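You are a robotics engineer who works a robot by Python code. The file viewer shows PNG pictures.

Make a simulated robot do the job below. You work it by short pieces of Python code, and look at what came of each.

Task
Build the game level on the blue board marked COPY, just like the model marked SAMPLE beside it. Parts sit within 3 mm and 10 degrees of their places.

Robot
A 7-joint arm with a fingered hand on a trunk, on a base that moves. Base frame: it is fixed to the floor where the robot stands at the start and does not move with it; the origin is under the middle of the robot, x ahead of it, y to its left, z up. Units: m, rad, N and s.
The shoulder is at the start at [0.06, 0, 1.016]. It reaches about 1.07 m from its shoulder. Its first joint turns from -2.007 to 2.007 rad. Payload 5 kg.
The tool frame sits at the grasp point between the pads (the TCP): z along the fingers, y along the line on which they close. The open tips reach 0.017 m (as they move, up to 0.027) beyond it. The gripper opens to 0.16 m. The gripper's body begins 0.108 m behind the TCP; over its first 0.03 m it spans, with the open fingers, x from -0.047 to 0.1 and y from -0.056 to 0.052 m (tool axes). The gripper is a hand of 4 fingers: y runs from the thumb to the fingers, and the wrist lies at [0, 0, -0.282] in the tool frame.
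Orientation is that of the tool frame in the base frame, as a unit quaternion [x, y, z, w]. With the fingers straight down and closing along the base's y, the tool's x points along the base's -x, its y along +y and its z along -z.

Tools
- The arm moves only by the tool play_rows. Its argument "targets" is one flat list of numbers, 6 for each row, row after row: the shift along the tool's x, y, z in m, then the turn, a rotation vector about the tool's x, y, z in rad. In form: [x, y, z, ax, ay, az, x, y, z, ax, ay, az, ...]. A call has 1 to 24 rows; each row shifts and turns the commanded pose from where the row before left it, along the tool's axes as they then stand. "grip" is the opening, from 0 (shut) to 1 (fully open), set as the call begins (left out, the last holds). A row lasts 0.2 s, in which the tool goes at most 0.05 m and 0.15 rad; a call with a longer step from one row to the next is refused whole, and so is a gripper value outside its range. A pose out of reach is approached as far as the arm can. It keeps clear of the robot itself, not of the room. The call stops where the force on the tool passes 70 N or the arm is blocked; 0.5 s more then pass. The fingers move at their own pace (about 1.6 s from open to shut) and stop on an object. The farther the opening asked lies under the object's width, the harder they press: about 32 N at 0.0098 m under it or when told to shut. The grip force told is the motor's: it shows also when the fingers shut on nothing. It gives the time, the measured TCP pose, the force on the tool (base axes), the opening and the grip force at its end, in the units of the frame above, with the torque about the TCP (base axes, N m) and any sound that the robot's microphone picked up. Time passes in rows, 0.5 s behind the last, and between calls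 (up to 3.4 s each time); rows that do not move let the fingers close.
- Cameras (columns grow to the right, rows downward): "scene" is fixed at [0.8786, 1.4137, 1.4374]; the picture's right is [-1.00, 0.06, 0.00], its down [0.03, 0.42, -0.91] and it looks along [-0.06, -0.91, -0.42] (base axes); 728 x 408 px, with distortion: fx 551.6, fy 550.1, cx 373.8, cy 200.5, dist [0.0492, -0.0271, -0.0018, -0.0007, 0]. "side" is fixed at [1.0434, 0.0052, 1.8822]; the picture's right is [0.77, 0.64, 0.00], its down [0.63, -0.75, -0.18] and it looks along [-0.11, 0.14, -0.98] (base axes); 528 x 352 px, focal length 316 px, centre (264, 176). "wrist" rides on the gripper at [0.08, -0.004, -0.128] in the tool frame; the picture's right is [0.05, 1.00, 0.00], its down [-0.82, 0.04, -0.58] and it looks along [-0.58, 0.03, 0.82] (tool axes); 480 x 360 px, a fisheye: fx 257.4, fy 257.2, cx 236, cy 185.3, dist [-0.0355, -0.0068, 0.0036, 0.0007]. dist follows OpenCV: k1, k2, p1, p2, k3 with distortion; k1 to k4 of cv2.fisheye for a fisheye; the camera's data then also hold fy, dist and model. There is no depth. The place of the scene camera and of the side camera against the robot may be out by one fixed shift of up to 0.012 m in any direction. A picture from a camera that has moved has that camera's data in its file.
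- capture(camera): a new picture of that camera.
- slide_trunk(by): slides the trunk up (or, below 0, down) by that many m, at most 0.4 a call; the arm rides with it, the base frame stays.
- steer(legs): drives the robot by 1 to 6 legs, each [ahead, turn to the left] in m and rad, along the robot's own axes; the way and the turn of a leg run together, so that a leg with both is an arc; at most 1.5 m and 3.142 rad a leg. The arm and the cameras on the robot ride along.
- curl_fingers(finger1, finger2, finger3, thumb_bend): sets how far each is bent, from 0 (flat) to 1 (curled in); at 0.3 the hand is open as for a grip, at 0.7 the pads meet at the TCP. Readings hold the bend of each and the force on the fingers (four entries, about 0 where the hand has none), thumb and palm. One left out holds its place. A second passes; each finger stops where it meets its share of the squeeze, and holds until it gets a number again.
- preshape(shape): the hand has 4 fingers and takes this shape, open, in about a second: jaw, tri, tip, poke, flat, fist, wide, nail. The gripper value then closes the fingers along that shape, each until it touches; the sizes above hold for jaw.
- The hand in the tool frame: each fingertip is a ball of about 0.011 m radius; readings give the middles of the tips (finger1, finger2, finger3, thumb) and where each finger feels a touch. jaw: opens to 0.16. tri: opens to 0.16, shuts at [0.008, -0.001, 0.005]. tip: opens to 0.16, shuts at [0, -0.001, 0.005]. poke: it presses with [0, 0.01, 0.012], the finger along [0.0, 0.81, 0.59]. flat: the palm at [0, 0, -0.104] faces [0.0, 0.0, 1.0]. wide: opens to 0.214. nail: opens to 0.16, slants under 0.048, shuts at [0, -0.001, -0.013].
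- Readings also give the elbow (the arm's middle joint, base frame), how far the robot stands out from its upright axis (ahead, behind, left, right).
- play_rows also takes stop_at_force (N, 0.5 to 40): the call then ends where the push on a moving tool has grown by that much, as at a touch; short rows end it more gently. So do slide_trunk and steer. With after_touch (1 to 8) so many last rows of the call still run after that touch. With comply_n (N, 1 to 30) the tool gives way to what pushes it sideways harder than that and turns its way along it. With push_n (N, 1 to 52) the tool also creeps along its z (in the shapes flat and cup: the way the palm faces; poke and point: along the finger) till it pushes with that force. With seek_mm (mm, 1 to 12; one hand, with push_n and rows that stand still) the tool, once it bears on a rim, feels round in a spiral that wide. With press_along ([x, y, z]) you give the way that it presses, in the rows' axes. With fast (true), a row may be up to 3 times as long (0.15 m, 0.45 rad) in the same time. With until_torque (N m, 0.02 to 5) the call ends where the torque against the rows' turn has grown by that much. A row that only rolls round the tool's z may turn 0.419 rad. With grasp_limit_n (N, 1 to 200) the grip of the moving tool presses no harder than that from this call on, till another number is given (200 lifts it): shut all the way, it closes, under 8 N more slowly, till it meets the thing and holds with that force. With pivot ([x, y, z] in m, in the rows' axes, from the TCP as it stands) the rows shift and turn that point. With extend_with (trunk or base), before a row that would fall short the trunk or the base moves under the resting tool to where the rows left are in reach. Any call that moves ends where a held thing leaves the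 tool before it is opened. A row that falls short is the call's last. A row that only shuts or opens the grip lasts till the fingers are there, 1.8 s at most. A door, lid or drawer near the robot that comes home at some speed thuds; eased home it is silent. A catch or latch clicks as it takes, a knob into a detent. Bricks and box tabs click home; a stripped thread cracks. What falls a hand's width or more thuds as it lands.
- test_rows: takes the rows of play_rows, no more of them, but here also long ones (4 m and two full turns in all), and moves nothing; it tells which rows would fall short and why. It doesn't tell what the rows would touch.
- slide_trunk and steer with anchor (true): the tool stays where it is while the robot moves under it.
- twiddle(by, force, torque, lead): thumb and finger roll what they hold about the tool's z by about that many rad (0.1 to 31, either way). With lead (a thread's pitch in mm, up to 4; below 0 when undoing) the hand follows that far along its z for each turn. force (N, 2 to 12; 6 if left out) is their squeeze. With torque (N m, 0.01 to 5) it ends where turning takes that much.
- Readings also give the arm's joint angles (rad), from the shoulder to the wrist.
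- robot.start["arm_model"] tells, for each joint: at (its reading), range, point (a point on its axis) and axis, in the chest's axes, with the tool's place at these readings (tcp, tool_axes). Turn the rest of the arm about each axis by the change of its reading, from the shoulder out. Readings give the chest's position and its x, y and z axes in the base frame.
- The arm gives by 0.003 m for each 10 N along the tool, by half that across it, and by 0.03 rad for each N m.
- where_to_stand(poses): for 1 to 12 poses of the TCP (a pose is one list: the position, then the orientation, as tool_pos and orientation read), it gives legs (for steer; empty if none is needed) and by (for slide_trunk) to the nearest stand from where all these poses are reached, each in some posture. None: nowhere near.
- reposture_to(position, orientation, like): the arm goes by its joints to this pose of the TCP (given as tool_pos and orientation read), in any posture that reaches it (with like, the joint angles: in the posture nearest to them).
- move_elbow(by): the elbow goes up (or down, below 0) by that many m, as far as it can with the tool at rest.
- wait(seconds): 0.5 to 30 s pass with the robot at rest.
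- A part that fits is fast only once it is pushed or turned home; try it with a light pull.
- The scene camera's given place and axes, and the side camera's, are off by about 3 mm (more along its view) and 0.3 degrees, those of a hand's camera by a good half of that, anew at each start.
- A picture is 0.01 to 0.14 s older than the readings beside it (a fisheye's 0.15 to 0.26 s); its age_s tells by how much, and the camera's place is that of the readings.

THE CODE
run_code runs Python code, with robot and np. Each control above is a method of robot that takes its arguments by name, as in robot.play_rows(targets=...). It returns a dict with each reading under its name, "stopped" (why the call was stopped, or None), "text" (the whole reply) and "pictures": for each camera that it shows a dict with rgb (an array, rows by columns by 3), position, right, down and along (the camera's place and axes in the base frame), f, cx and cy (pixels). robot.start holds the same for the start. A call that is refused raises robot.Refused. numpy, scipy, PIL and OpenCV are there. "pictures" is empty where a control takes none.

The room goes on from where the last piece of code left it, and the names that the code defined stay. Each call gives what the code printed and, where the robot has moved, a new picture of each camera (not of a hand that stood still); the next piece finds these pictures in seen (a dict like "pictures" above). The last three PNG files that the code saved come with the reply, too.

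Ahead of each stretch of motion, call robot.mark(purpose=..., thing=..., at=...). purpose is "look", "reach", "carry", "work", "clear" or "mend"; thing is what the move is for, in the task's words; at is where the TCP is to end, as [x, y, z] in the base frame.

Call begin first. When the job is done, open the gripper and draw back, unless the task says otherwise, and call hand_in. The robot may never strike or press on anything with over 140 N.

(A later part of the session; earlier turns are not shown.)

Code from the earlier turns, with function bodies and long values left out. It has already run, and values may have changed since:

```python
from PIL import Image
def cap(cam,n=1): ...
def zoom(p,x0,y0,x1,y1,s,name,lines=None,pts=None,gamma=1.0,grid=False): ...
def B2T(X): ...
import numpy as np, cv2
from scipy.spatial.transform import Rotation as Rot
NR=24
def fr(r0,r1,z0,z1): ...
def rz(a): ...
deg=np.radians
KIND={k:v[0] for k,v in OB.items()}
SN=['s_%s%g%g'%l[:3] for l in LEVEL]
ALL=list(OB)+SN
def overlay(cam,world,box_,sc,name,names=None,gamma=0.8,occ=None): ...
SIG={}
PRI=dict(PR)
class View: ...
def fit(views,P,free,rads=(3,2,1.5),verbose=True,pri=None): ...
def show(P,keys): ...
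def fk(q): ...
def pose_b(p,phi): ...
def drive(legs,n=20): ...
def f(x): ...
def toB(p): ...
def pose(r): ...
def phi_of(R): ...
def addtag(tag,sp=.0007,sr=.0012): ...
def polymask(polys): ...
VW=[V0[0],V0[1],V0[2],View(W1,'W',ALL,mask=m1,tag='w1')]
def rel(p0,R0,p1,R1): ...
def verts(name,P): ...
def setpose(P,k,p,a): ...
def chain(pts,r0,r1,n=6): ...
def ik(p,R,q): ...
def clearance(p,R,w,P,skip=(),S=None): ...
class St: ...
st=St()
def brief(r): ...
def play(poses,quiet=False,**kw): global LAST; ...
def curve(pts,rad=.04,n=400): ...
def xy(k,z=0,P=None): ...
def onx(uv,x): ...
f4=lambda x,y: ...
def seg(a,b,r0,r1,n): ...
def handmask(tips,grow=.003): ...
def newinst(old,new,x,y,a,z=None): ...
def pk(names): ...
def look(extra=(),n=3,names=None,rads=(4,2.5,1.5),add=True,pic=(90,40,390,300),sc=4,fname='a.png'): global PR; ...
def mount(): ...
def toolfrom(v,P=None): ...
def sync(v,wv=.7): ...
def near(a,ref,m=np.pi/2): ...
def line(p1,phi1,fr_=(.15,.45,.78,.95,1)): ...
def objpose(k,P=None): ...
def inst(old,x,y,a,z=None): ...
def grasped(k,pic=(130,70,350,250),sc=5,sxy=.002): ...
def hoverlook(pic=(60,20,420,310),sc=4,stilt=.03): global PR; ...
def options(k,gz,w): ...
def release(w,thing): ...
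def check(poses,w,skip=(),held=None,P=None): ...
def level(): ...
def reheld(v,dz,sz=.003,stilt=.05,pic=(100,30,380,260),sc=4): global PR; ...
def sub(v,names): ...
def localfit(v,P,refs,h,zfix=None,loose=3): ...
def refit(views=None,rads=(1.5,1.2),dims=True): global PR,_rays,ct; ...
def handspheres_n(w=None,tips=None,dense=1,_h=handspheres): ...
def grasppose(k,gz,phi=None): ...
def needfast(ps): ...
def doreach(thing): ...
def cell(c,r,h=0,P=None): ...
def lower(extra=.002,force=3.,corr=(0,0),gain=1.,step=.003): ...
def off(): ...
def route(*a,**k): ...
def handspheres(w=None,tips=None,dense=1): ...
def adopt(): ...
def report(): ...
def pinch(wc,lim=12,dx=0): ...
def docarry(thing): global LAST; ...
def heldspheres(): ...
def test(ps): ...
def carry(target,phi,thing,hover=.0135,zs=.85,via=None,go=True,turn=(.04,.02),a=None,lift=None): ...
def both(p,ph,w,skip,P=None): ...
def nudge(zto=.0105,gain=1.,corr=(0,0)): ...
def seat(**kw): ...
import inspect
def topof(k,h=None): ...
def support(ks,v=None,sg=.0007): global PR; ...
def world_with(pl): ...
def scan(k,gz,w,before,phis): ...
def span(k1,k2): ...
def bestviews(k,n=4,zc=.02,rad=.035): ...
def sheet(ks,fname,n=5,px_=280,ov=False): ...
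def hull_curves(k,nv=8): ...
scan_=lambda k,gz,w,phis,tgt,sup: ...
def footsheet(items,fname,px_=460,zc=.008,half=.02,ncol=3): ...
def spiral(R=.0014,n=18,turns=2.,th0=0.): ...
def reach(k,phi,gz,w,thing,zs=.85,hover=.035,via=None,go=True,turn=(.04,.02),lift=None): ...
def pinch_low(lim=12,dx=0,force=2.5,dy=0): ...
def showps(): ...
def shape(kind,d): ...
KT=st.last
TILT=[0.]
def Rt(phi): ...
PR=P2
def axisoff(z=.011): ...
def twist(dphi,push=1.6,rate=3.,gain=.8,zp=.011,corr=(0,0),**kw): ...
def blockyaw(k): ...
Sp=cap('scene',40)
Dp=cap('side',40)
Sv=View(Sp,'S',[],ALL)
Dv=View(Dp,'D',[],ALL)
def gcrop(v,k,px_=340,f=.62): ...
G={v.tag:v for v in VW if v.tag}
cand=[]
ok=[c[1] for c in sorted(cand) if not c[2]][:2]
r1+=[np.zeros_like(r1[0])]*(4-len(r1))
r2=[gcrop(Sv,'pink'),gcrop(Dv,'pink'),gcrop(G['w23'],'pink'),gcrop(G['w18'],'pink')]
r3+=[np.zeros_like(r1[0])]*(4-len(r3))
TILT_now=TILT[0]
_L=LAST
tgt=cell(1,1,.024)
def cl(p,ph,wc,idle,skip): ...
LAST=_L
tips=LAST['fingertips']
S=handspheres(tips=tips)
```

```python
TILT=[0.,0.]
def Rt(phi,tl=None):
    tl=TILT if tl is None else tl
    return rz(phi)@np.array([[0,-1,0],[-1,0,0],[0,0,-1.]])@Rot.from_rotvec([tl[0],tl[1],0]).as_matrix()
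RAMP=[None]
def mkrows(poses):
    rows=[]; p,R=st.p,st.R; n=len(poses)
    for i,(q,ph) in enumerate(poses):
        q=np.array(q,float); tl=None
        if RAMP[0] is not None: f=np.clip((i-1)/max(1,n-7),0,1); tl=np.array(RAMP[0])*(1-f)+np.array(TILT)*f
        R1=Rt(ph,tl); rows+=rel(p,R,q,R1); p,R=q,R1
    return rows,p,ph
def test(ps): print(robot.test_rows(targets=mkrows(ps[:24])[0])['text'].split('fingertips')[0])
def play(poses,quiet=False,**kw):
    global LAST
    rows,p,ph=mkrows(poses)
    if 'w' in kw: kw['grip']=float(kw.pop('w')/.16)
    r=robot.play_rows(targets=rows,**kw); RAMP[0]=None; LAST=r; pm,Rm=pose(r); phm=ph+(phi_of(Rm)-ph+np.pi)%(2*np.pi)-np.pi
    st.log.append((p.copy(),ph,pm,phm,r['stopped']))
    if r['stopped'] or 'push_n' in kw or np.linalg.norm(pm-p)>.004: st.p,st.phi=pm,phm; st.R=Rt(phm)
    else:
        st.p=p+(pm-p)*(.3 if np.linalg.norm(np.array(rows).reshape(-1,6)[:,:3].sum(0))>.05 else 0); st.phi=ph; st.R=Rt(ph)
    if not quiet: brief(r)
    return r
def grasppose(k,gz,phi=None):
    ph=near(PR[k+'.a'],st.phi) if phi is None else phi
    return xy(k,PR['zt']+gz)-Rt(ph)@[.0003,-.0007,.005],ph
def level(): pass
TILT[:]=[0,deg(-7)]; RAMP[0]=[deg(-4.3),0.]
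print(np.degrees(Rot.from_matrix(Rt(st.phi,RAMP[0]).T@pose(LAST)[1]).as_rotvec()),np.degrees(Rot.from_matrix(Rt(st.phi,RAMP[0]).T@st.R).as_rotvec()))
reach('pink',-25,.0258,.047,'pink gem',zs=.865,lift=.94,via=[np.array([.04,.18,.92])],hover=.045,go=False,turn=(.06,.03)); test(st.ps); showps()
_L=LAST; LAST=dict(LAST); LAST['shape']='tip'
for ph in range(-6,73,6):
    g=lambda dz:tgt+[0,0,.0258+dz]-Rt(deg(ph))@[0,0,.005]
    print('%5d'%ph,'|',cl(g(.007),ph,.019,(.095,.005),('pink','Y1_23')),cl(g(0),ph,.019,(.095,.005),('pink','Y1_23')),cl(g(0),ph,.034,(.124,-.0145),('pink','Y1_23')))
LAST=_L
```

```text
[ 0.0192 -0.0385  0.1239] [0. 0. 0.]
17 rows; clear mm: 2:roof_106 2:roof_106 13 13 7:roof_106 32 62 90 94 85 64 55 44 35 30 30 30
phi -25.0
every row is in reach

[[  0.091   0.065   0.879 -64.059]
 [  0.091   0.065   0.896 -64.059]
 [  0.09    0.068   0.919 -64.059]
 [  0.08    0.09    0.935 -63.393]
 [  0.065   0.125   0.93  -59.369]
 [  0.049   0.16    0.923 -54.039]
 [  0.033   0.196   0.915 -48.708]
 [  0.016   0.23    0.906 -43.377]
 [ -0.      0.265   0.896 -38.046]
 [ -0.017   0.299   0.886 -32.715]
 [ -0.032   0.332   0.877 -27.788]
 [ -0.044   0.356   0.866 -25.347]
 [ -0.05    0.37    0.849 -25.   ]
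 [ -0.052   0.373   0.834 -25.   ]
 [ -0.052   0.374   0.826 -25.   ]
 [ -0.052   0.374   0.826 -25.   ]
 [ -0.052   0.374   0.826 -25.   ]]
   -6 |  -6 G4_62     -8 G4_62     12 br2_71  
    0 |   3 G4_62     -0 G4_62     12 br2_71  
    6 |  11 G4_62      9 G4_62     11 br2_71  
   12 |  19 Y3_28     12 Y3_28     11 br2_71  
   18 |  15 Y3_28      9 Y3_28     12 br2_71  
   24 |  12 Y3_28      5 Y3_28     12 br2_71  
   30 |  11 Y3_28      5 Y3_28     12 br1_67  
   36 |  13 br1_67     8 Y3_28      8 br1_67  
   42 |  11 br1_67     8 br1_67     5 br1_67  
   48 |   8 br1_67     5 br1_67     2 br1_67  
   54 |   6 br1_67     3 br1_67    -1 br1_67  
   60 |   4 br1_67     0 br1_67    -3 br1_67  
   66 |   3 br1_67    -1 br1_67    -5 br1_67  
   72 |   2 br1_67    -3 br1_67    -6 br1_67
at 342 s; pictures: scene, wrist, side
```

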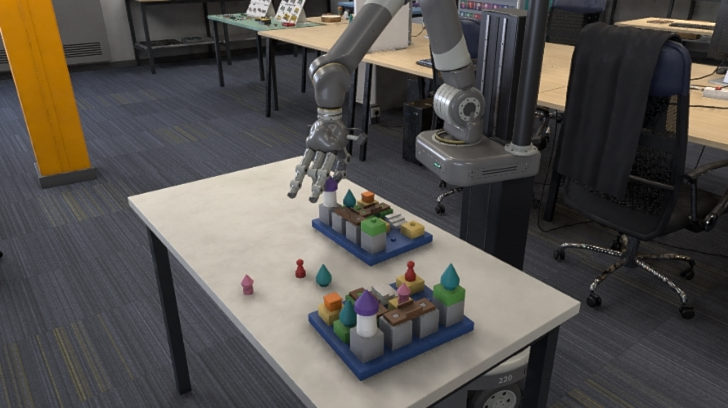

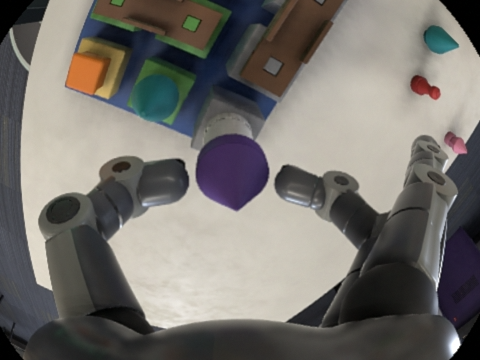

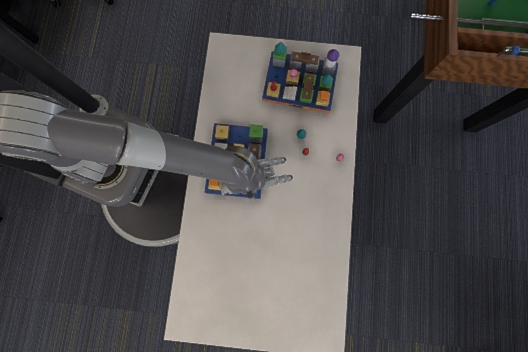

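```python
reach('pink',-27,.0258,.047,'pink gem',zs=.865,lift=.94,via=[np.array([.04,.18,.92])],hover=.045,go=False,turn=(.06,.03))
doreach('pink gem'); zoom(st.v.p,195,85,275,185,11,'b.png',gamma=.9)
Sv=View(cap('scene',8),'S',[KT],ALL)
a=overlay(Sv.cam(PR),{k:verts(k,PR) for k in ALL},(305,165,365,235),11,None); b=zoom(Sv.p,305,165,365,235,11,None,gamma=.8)
Image.fromarray(np.hstack([a,b])).save('c.png')
```

```text
17 rows; clear mm: 2:roof_106 2:roof_106 13 13 7:roof_106 32 62 90 95 85 64 55 44 35 30 30 30
phi -27.0
t 345.4 stop None | p [-0.0512  0.3751  0.8248] phi -27.35 tilt [0.0044 0.0032] | est [-0.0519  0.3741  0.8255] -27.00 | F [-0.1716 -1.3306  0.1   ] w 0.0483 gf 0.1 [0.0, 0.0, 0.1, 0.0, 0.0, 0.0]
   tips [-0.0004, 0.0338, -0.0122] [0.0004, -0.0366, -0.0142] q [-0.4, 1.103, 0.297, 0.723, -0.791, 1.489, -1.199] trunk -0.625
    ['mean force: [0.83, -0.08, 0.08]', "joints allow a turn about the tool's z of: [4.538, -1.745]"]
n 244 median |e| 0.244
w114 [ 0.4  0.5 -0.6  0.3 -0.4 -0.2]
shift [0.3089 0.0307] 0.0
at 345 s; pictures: scene, wrist, side, a.png, b.png, c.png
```

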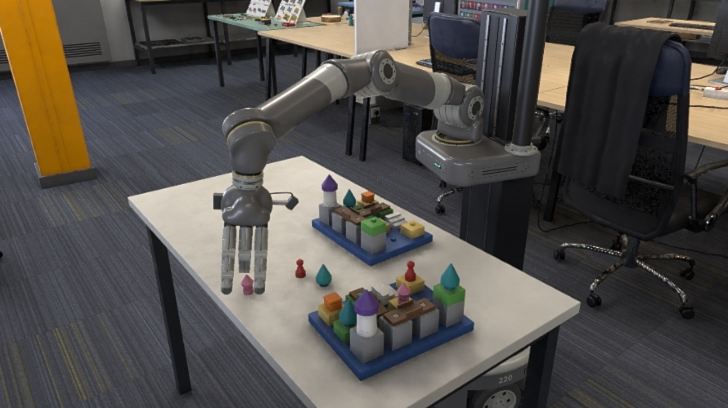

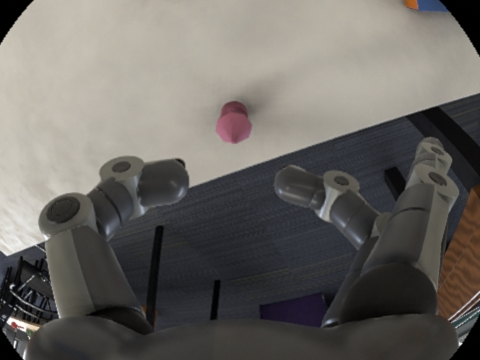

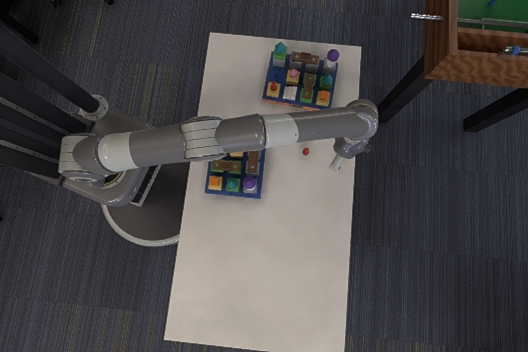

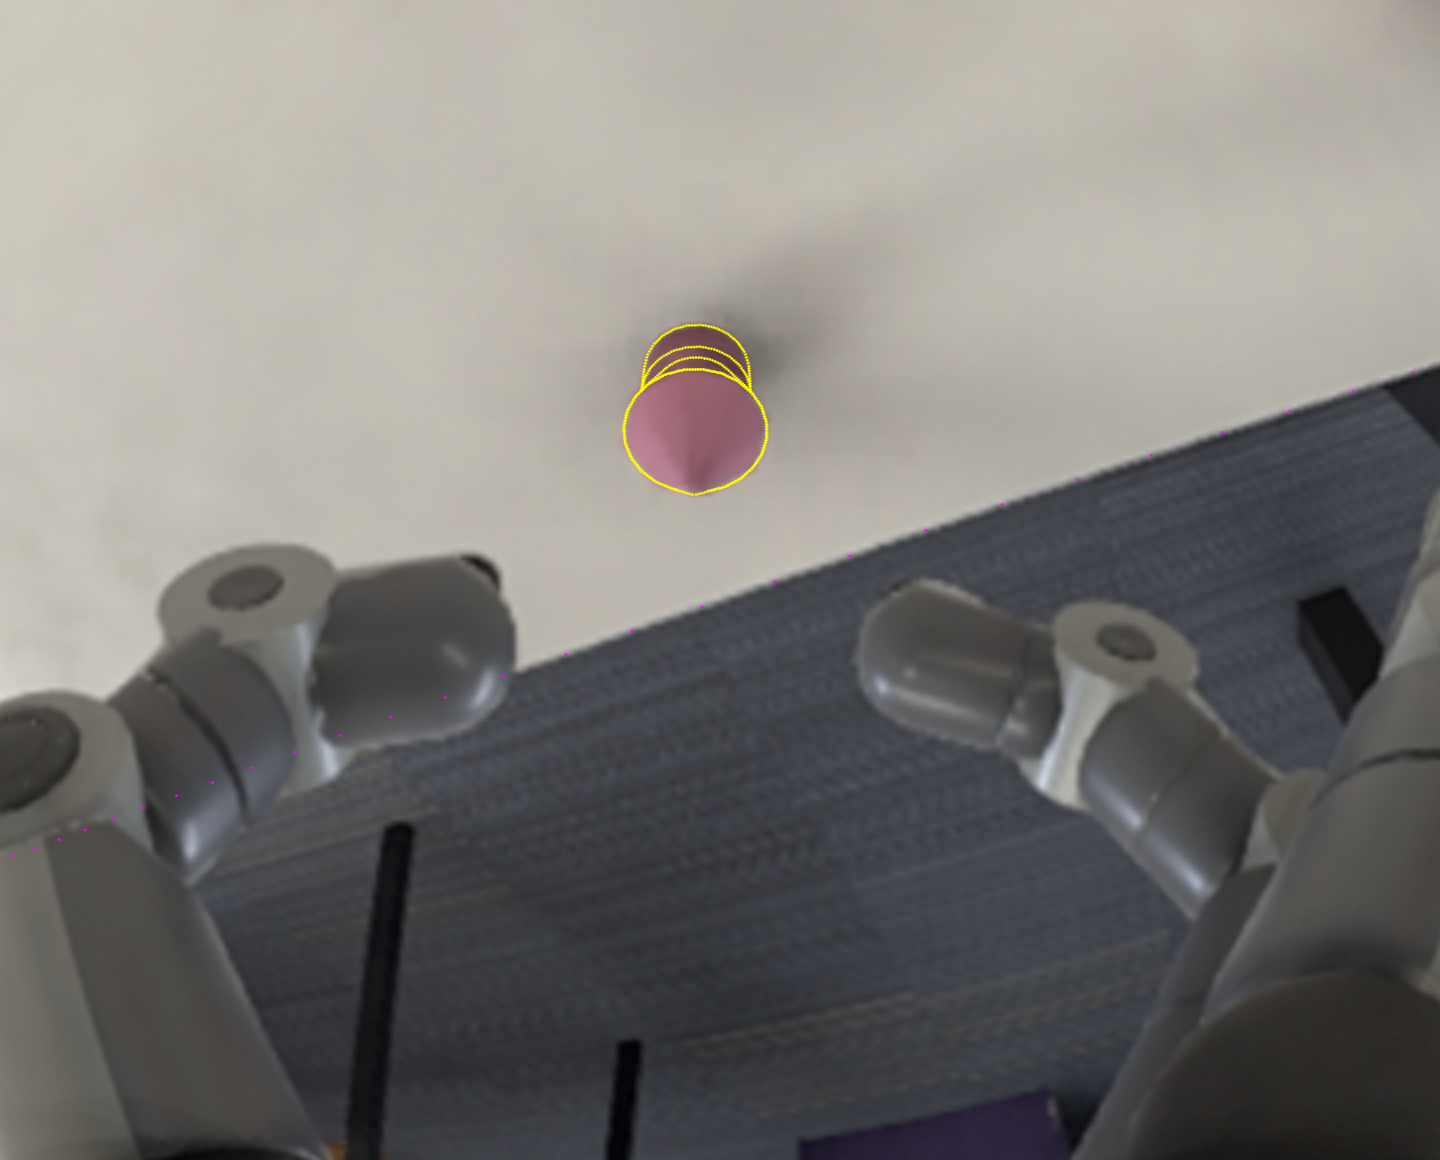

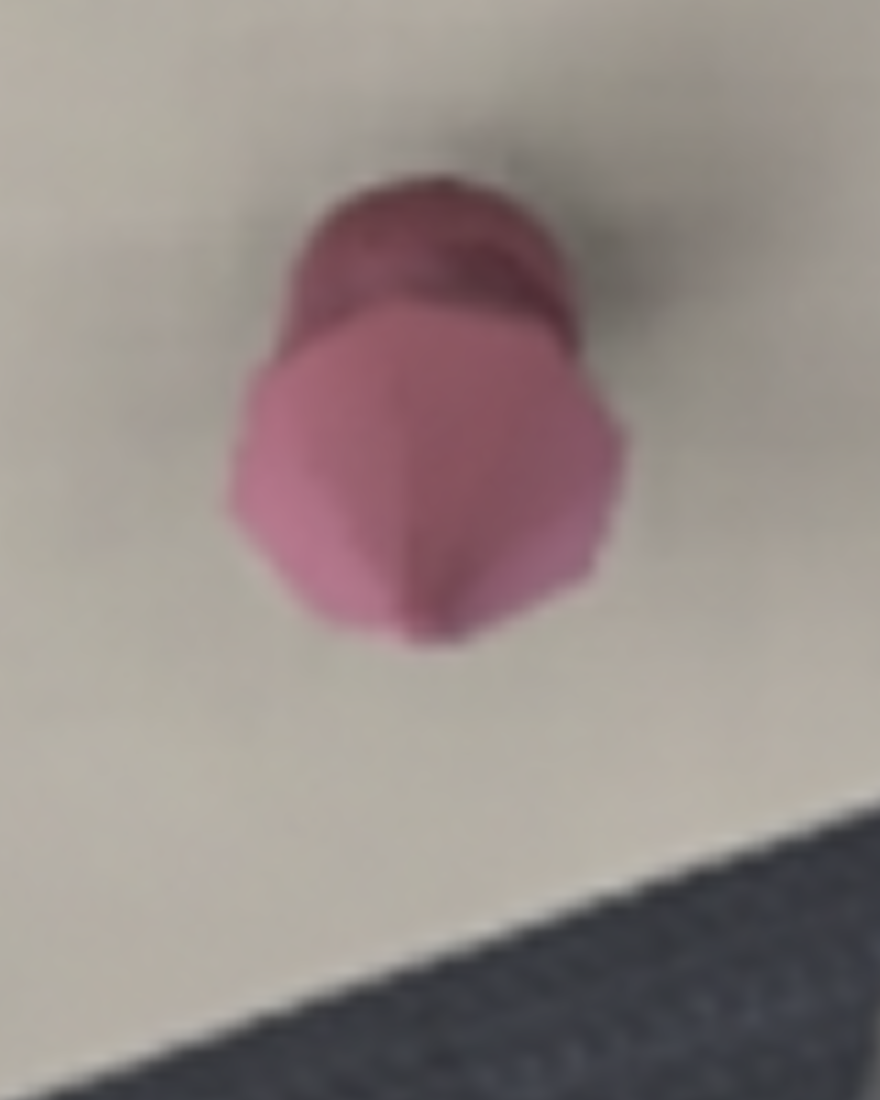

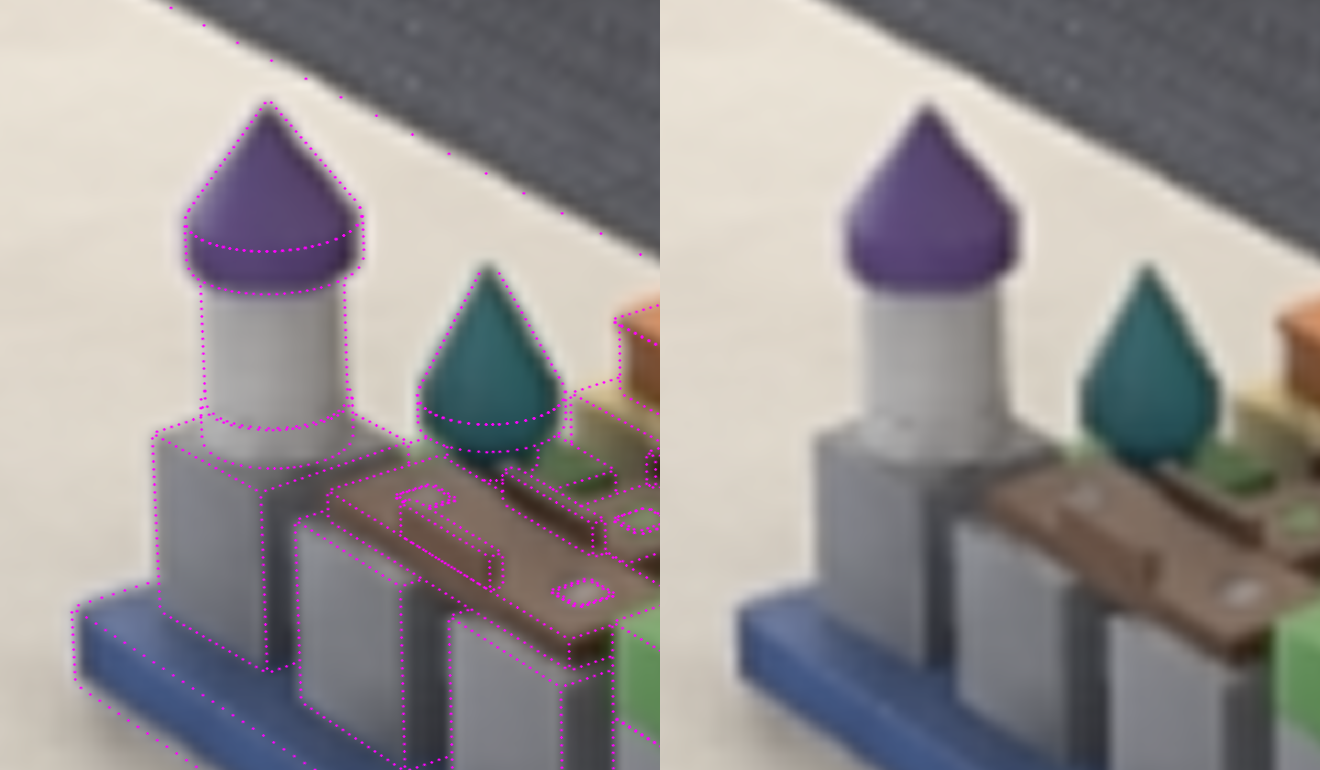

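```python
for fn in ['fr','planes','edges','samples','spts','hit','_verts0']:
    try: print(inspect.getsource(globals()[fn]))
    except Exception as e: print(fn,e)
print(NR, SN if not isinstance(SN,dict) else SN.get('s_pink11'), np.degrees(PR['sample.a']))
c=st.v.cam(PR)
for q in [(395,300),(560,325),(628,435),(592,578),(320,610),(228,505),(258,378)]:
    uv=(np.array(q)+.5)/11-.5+[195,85]; d=c.ray(uv[None])[0]; X=c.pos+d*(PR['zt']+PR['pz1']-c.pos[2])/d[2]-xy('pink'); a=np.degrees(np.arctan2(X[1],X[0])); print('r %.1f ang %.1f mod45 %.1f'%(np.hypot(*X[:2])*1000,a,a%45))
```

```text
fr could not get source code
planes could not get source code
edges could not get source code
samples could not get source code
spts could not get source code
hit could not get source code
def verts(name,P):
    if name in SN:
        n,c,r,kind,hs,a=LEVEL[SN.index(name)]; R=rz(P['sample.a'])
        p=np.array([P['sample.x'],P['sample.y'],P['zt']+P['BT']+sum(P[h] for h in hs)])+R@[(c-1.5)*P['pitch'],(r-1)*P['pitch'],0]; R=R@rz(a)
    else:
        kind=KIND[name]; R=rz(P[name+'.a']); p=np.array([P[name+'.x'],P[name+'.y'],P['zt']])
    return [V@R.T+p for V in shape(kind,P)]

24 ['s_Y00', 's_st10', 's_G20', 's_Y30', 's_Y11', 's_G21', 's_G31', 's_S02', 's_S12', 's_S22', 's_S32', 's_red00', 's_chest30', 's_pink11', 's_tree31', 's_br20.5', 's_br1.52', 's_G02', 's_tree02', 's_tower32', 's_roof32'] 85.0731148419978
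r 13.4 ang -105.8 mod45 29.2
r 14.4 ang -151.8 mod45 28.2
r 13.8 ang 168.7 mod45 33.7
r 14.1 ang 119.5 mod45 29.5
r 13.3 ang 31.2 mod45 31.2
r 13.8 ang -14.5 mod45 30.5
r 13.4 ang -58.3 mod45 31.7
at 345 s; pictures: none, as the robot has not moved
```

```python
Sv=View(Sp,'S',[],ALL); c=Sv.cam(PR)
def girdle(k,a0):
    b=verts(k,PR)[0][:NR].mean(0); a=deg(a0)+np.arange(9)*np.pi/4; X=b+np.c_[.0138*np.cos(a),.0138*np.sin(a),np.full(9,PR['pz1'])]
    return c.proj(X),c.proj((b+[0,0,PR['pz2']])[None])[0]
ims=[]
for k,a0 in(('s_pink11',85),('s_pink11',107.5),('pink',30.5)):
    q,tp=girdle(k,a0); m=q[:8].mean(0); ims.append(zoom(Sp,m[0]-14,m[1]-18,m[0]+14,m[1]+14,16,None,pts=list(q[:8])+[tp])[:510,:446])
Image.fromarray(np.hstack(ims)).save('a.png')
_L=LAST; LAST=dict(LAST); LAST['shape']='tip'; T0=list(TILT)
for tl in((0,-7),(0,-13),(3,-13),(0,-18),(4,-18)):
    TILT[:]=np.radians(tl); print(tl)
    for ph in (12,20,28,45,60,67):
        g=lambda dz:tgt+[0,0,.0258+dz]-Rt(deg(ph))@[0,0,.005]
        print('%5d'%ph,'|',cl(g(.007),ph,.021,(.095,.005),('pink','Y1_23')),cl(g(0),ph,.021,(.095,.005),('pink','Y1_23')),cl(g(0),ph,.033,(.124,-.0145),('pink','Y1_23')))
LAST=_L; TILT[:]=T0
```

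```text
(0, -7)
   12 |  19 Y3_28     12 Y3_28     12 br2_71  
   20 |  14 Y3_28      8 Y3_28     12 br2_71  
   28 |  11 Y3_28      4 Y3_28     13 br1_67  
   45 |   9 br1_67     6 br1_67     3 br1_67  
   60 |   4 br1_67    -0 br1_67    -3 br1_67  
   67 |   2 br1_67    -2 br1_67    -5 br1_67  
(0, -13)
   12 |  15 Y3_28      9 Y3_28     12 br2_71  
   20 |  11 Y3_28      6 Y3_28     13 br2_71  
   28 |   8 Y3_28      1 Y3_28     14 G2_33   
   45 |  10 br1_67     7 br1_67     5 br1_67  
   60 |   4 br1_67     1 br1_67    -2 br1_67  
   67 |   2 br1_67    -2 br1_67    -4 br1_67  
(3, -13)
   12 |  11 Y3_28      4 Y3_28     12 br2_71  
   20 |   7 Y3_28      3 Y3_28     13 br2_71  
   28 |   3 Y3_28     -3 Y3_28     14 br2_71  
   45 |  11 Y3_28      4 Y3_28      7 br1_67  
   60 |   6 br1_67     2 br1_67    -0 br1_67  
   67 |   5 br1_67     0 br1_67    -2 br1_67  
(0, -18)
   12 |  13 Y3_28      6 Y3_28     12 br2_71  
   20 |   9 Y3_28      5 Y3_28     13 G2_33   
   28 |   5 Y3_28     -1 Y3_28     14 G2_33   
   45 |  11 br1_67     6 Y3_28      6 br1_67  
   60 |   5 br1_67     1 br1_67    -2 br1_67  
   67 |   3 br1_67    -1 br1_67    -4 br1_67  
(4, -18)
   12 |   7 Y3_28     -0 Y3_28     12 br2_71  
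   20 |   5 Y3_28     -1 Y3_28     13 br2_71  
   28 |  -1 Y3_28     -6 Y3_28     14 br2_71  
   45 |   6 Y3_28     -1 Y3_28      8 br1_67  
   60 |   7 br1_67     4 br1_67     1 br1_67  
   67 |   5 br1_67     1 br1_67    -1 br1_67
at 345 s; pictures: a.png
```

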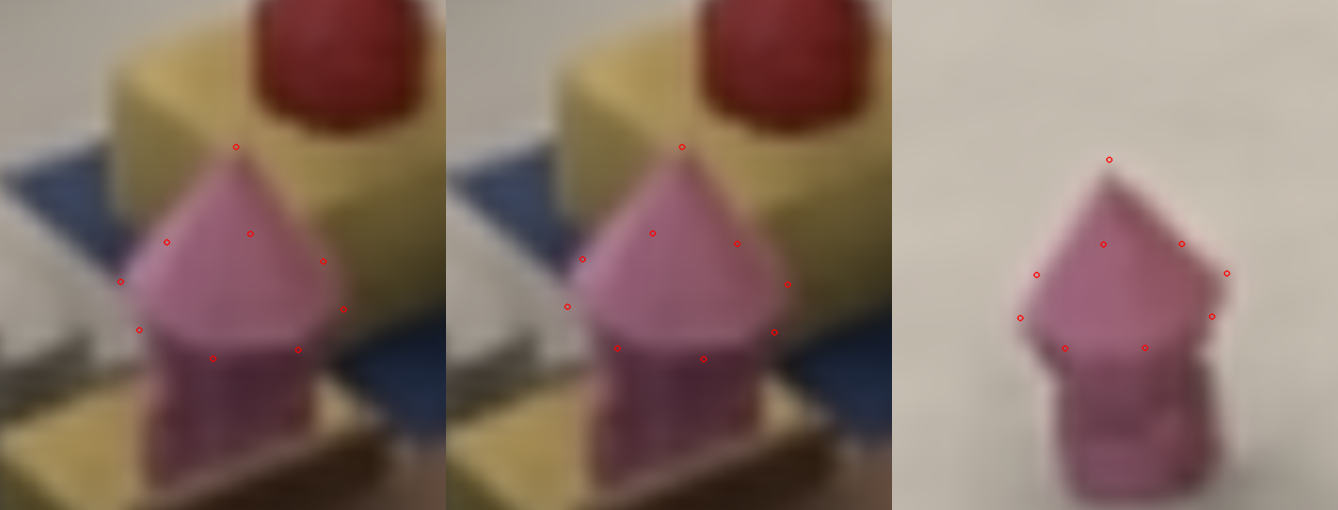

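```python
LAST=robot.preshape(shape='tip')
st.gphi=0.; st.gz=.0255; g,ph=grasppose('pink',st.gz,0.); st.g=g; robot.mark(purpose='reach',thing='pink gem',at=toB(g))
fs=(.05,.15,.3,.47,.64,.8,.92,.98,1,1); ps=[(st.p+(g-st.p)*f,st.phi+(ph-st.phi)*min(1,(i+1)/6)) for i,f in enumerate(fs)]
test(ps); check(ps,.06,skip=('pink',)); r=play(ps,w=.040); st.w=.04
v=look(pk(['pink']),pic=(170,100,300,220),sc=8); sync(v); st.v=v
pt,Rv=toolfrom(v); print('girdle in tool',Rv.T@(xy('pink',PR['zt']+PR['pz1'])-pt)*1000,r['fingertips'])
```

```text
every row is in reach

10 rows; clear mm: 90 80 70 60 52 46 43 42 42 42
t 348.8 stop None | p [-0.0524  0.3753  0.7805] phi -0.25 tilt [ 0.0001 -0.0035] | est [-0.0518  0.3734  0.7805] 0.00 | F [-0.6925  0.2246  0.1   ] w 0.0426 gf 0.3 [0.1, 0.0, 0.0, 0.0, 0.0, 0.0]
   tips [0.0003, 0.027, 0.0065] [-0.0005, -0.0363, 0.004] q [-0.339, 1.127, 0.386, 0.812, -0.791, 1.346, -1.597] trunk -0.625
    ["joints allow a turn about the tool's z of: [5.061, -1.396]"]
n 286 median |e| 0.336
w115 [-0.3 -0.1  0.5  0.4  0.3 -0.2]
girdle in tool [ 0.09   -0.7479  5.6281] [[0.0298, 0.122, -0.0126], [0.0003, 0.027, 0.0065], [-0.0302, 0.1221, -0.0116], [-0.0005, -0.0363, 0.004]]
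at 349 s; pictures: scene, wrist, side, a.png
```

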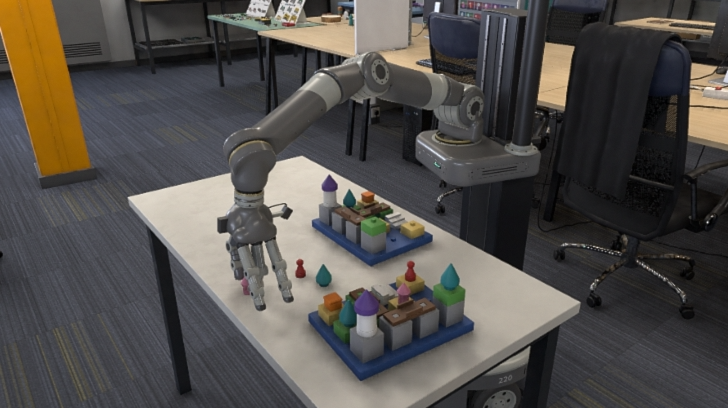

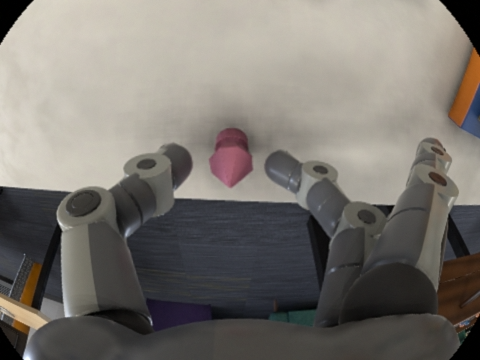

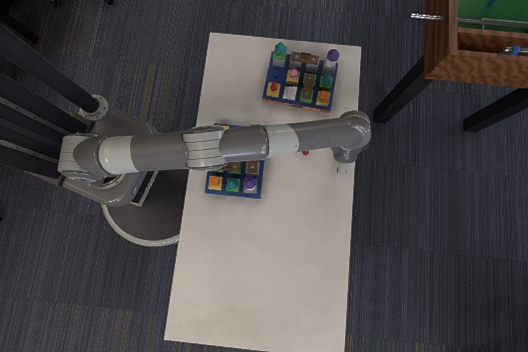

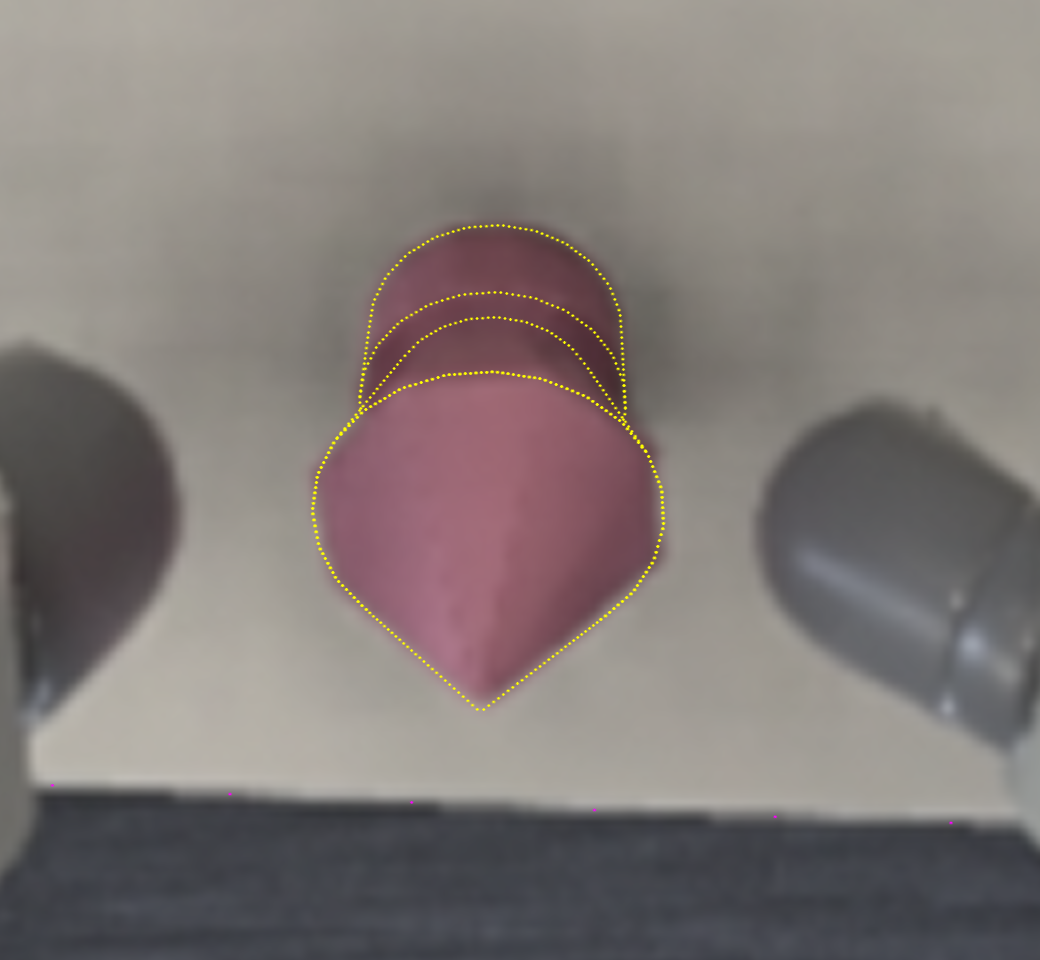

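```python
_shape4=shape
_th=np.arctan2(fr(1,1,0,1)[:NR,1],fr(1,1,0,1)[:NR,0]); print(np.degrees(_th[:4]))
_oc=np.cos(np.pi/8)/np.cos((_th+1e-9)%(np.pi/4)-np.pi/8)
def octa(V): V=V.copy(); V[:,:2]*=np.r_[_oc,_oc][:,None]; return V
def shape(kind,d):
    if kind=='pink': return [fr(d['pr0'],d['pr0'],0,d['pz0']),octa(fr(d['pr1'],d['pr2'],d['pz0'],d['pz1'])),octa(fr(d['pr2'],0,d['pz1'],d['pz2']))]
    return _shape4(kind,d)
def pk(names): return [k+e for k in names for e in ('.x','.y','.a') if not(e=='.a' and KIND[k] in('tree','red','roof'))]
PR['pink.a']=PRI['pink.a']=deg(30.5); SIG['pink.a']=.08
for k,x in dict(pr0=.011,pz0=.0103,pr1=.009,pr2=.014,pz1=.026,pz2=.046).items(): PR[k]=PRI[k]=x; SIG[k]=.001
vs=[View(v.p,v.c,['pink'],v.present,mask=v.mask,tag=v.tag) for v in VW if v.tag in('w18','w22','w23','w114','w115')]
PR=fit(vs,PR,pk(['pink'])+['pr0','pz0','pr1','pr2','pz1','pz2']+[v.tag+'.%d'%i for v in vs for i in range(3)],rads=(2,1.5,1.2)); show(PR,['pr0','pz0','pr1','pr2','pz1','pz2']); print(np.degrees(PR['pink.a']),{k:round(x*1000,2) for k,x in fit.sd.items() if k[0]=='p'})
pt,Rv=toolfrom(st.v); print('girdle in tool',Rv.T@(xy('pink',PR['zt']+PR['pz1'])-pt)*1000)
LAST=robot.wait(seconds=.5); print(LAST['fingertips'])
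r=play([(st.p,st.phi)],w=0,grasp_limit_n=7.5)
st.k='pink'; grasped('pink',pic=(180,110,290,210),sc=9)
```

```text
[ 0. 15. 30. 45.]
n 913 median |e| 0.166
pr0=10.9  pz0=11.0  pr1=8.0  pr2=13.9  pz1=26.0  pz2=47.0
30.686201526445814 {'pink.x': np.float64(0.35), 'pink.y': np.float64(0.35), 'pink.a': np.float64(8.92), 'pr0': np.float64(0.06), 'pz0': np.float64(0.19), 'pr1': np.float64(0.18), 'pr2': np.float64(0.04), 'pz1': np.float64(0.16), 'pz2': np.float64(0.22)}
girdle in tool [ 0.3344 -0.6882  5.2292]
[[0.0301, 0.1236, -0.0129], [0.0004, 0.0293, 0.0065], [-0.03, 0.121, -0.0136], [0.0002, -0.033, 0.0041]]
t 350.8 stop None | p [-0.0525  0.3752  0.7804] phi -0.25 tilt [ 0.0001 -0.0035] | est [-0.0521  0.3735  0.7811] -0.02 | F [-0.1102  0.1946 -0.1   ] w 0.024 gf 7.8 [0.1, 7.0, 0.1, 0.1, 7.2, 0.0]
   tips [0.0, 0.0216, 0.005] [0.0006, -0.0249, 0.0037] q [-0.339, 1.127, 0.386, 0.812, -0.791, 1.346, -1.597] trunk -0.625
    ['mean force: [-0.02, 0.02, 0.02]', 'touch: [-, [-0.0003, 0.0129, 0.0043], -, [0.0018, -0.0145, 0.0052]]', "joints allow a turn about the tool's z of: [5.061, -1.396]"]
n 229 median |e| 0.338
w116 [-0.6 -0.1  0.4  0.4  0.1 -0.3]
moved by pinch [-0.3447  0.6034] 0.4 deg in tool [ 2.8344 -0.9599 31.2279] da 31.1
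at 351 s; pictures: scene, wrist, side, a.png
```

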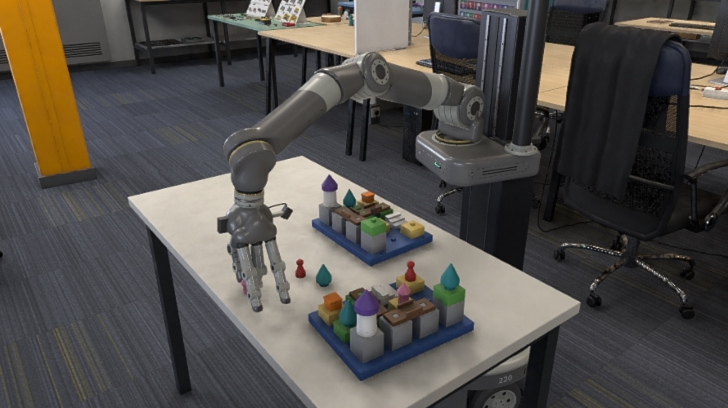

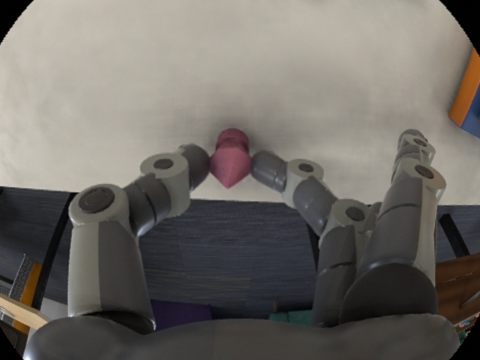

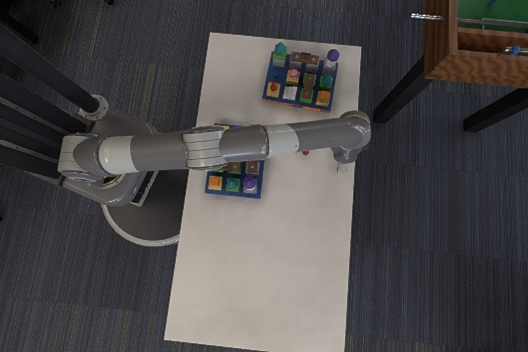

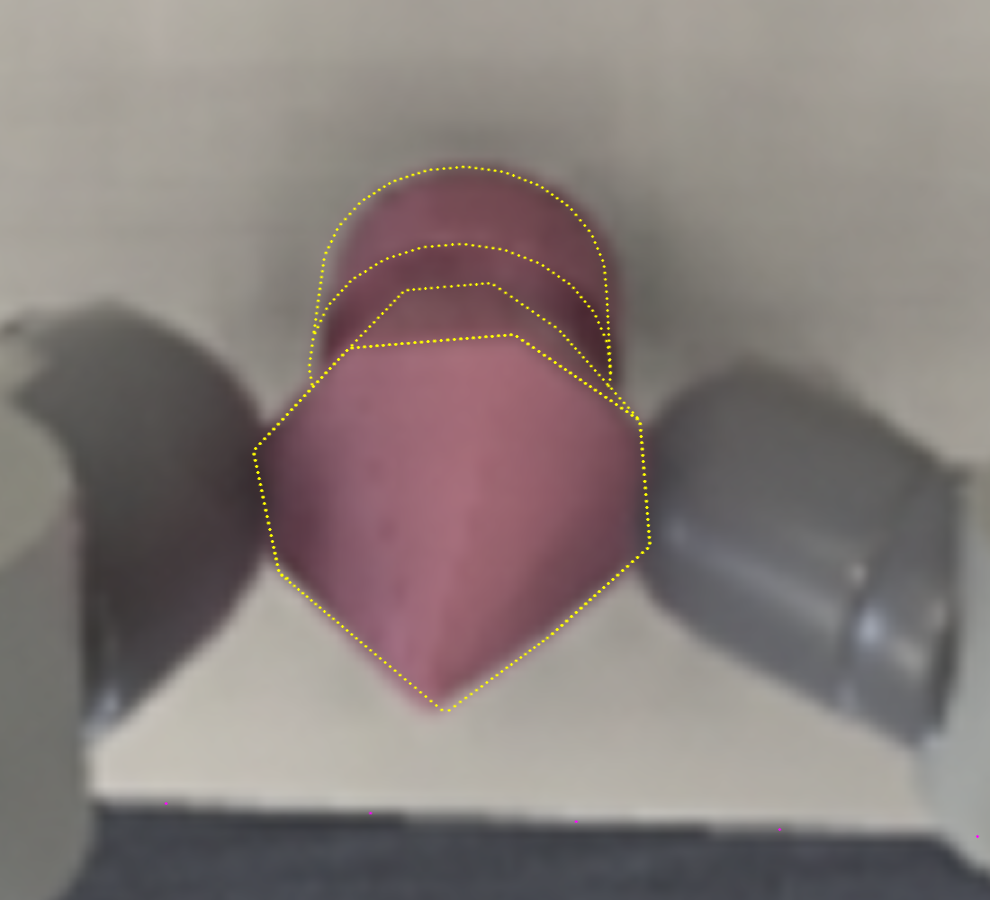

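```python
v=VW[-1]; h0=st.held; h=inst(h0,PR[h0+'.x'],PR[h0+'.y'],PR[h0+'.a'],PR['zt']+.0003); st.held=h
for e,sg in(('.x',.002),('.y',.002),('.z',.0003),('.a',.05),('.rx',.06),('.ry',.06)): SIG[h+e]=sg
PR=fit([View(v.p,'W',[h],ALL,mask=v.mask,tag=v.tag)],PR,pk([h])+[h+e for e in('.z','.rx','.ry')],rads=(3,2,1.5,1.2))
VW.pop(); st.v=v; adopt(); print(objpose(h)[0]-xy('pink',PR['zt']),'yaw',np.degrees(PR[h+'.a']),'tilt',np.degrees([PR[h+'.rx'],PR[h+'.ry']]),'in tool',st.int*1000)
def tooltilt():
    return np.degrees((rz(st.phi)@np.array([[0,-1,0],[-1,0,0],[0,0,-1.]])).T@[PR[st.held+'.rx'],PR[st.held+'.ry'],0])[:2]
print('tilt about tool x,y',tooltilt())
overlay(v.cam(PR),{h:verts(h,PR)},(195,120,270,195),12,'a.png');
```

```text
n 173 median |e| 0.093
[-0.0014  0.0001  0.0003] yaw 30.156384047122597 tilt [-0.6383  2.6503] in tool [ 3.323   0.0711 30.8337]
tilt about tool x,y [-2.6499  0.6398]
at 351 s; pictures: a.png
```

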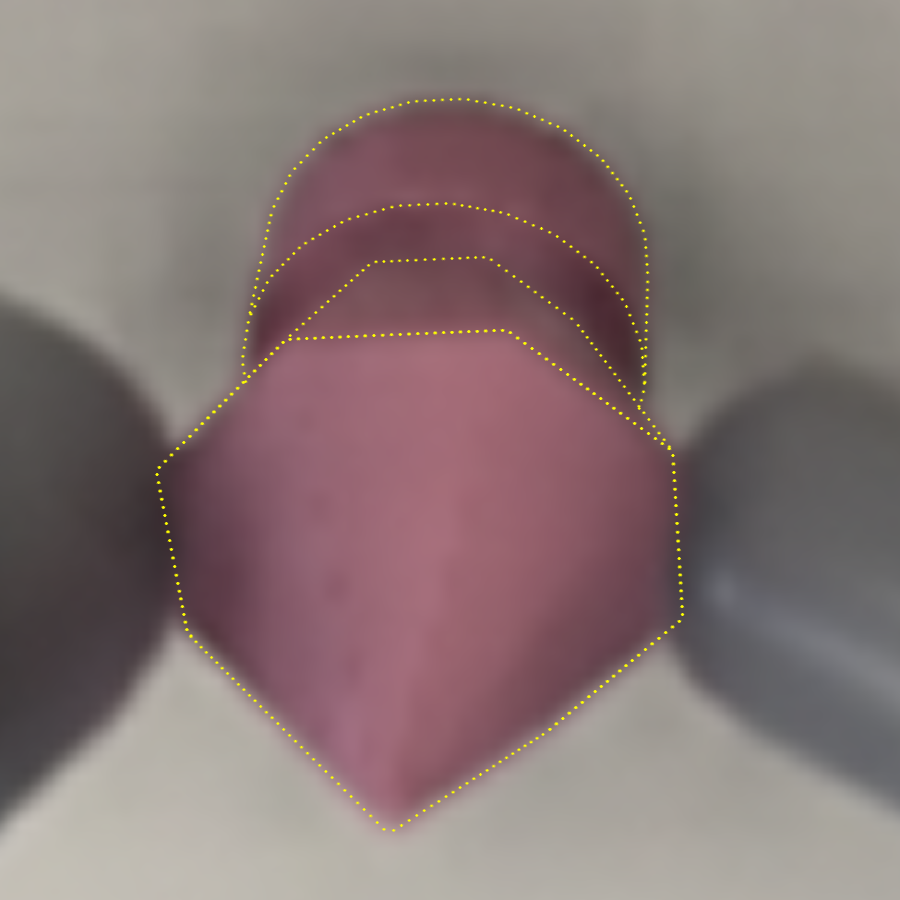

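```python
RAMP[0]=list(TILT); TILT[:]=[deg(2.6),deg(-7.6)]
t=topof('Y1_23'); t[2]=cell(1,1,.0245)[2]; print(t,cell(1,1,.024))
carry(t,45-np.degrees(st.da),'pink gem',zs=.888,lift=.825,via=[np.array([-.045,.22,.885])],go=False); test(st.ps); showps()
```

```text
[-0.0333  0.0023  0.7957] [-0.0329  0.0026  0.7952]
17 rows; clear mm: 41 46 57 63 42 42 55 41 23 22 22 21 29 14 6:Y1_23 6:Y1_23 6:Y1_23
phi 14.810250413496629 a 45.0
at the seat:    15: 10 br2_71 / 8 Y3_28
every row is in reach

[[-0.052  0.373  0.792 -0.033]
 [-0.052  0.369  0.809 -0.033]
 [-0.051  0.354  0.83   0.053]
 [-0.05   0.324  0.844  0.868]
 [-0.048  0.286  0.859  2.631]
 [-0.046  0.248  0.874  4.475]
 [-0.044  0.208  0.883  6.318]
 [-0.042  0.167  0.886  8.162]
 [-0.04   0.126  0.886 10.006]
 [-0.038  0.085  0.887 11.849]
 [-0.037  0.046  0.887 13.571]
 [-0.035  0.016  0.882 14.552]
 [-0.034  0.003  0.863 14.807]
 [-0.034  0.001  0.848 14.81 ]
 [-0.034  0.001  0.84  14.81 ]
 [-0.034  0.001  0.84  14.81 ]
 [-0.034  0.001  0.84  14.81 ]]
at 351 s; pictures: scene, wrist, side
```

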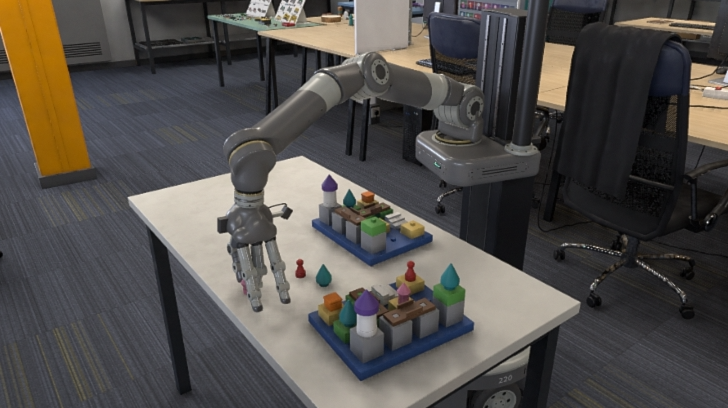

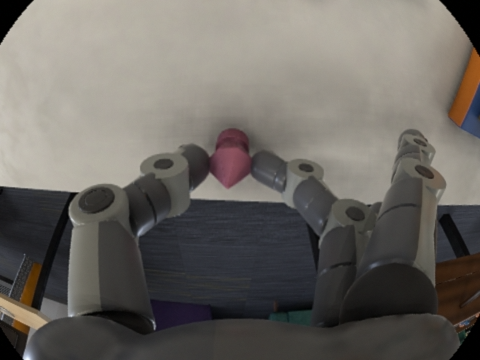

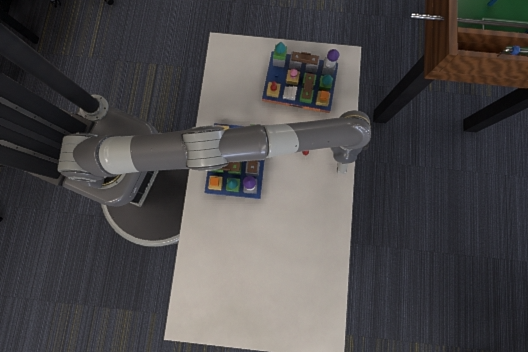

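```python
docarry('pink gem'); support(['Y1_23'],sg=.0004); t=np.r_[topof('Y1_23')[:2],t[2]]; st.target=(t,st.target[1]); print(off()*1000,tooltilt())
overlay(st.v.cam(PR),{k:verts(k,PR) for k in ALL},(185,95,285,200),10,'b.png');
```

```text
t 354.3 stop None | p [-0.034   0.0028  0.8392] phi 14.73 tilt [-0.002 -0.003] | est [-0.0343  0.0017  0.8399] 14.81 | F [-0.9185 -0.8284  0.4   ] w 0.024 gf 7.7 [0.0, 6.6, 0.0, 0.0, 7.1, 0.1]
   tips [0.0, 0.0216, 0.005] [0.0006, -0.0249, 0.0037] q [-0.03, 0.176, 0.648, 2.295, -0.476, 0.7, -1.405] trunk -0.625
    ['mean force: [0.23, -0.06, -0.64]', 'touch: [-, [-0.0009, 0.0132, 0.0041], -, [0.0014, -0.0149, 0.0041]]', "joints allow a turn about the tool's z of: [4.538, -2.094]"]
idle [0.0301, 0.1008, 0.0028]
n 3523 median |e| 0.405
n 173 median |e| 0.209
w117 [ 0.3  0.4 -0.6  0.  -1.2 -0.5] held - predicted [-0.15  0.01  0.77] da 1.3 tilt deg [ 0.2 -0.8]
held - target [ 0.61 -0.14 13.44] yaw 1.1
n 162 median |e| 0.224
Y1_23 moved [ 0.42 -0.44  0.  ] yaw -0.3 sd [np.float64(0.06), np.float64(0.07)]
[ 0.193   0.3079 13.4365] [ 0.801  -0.0101]
at 355 s; pictures: scene, wrist, side, a.png, b.png
```

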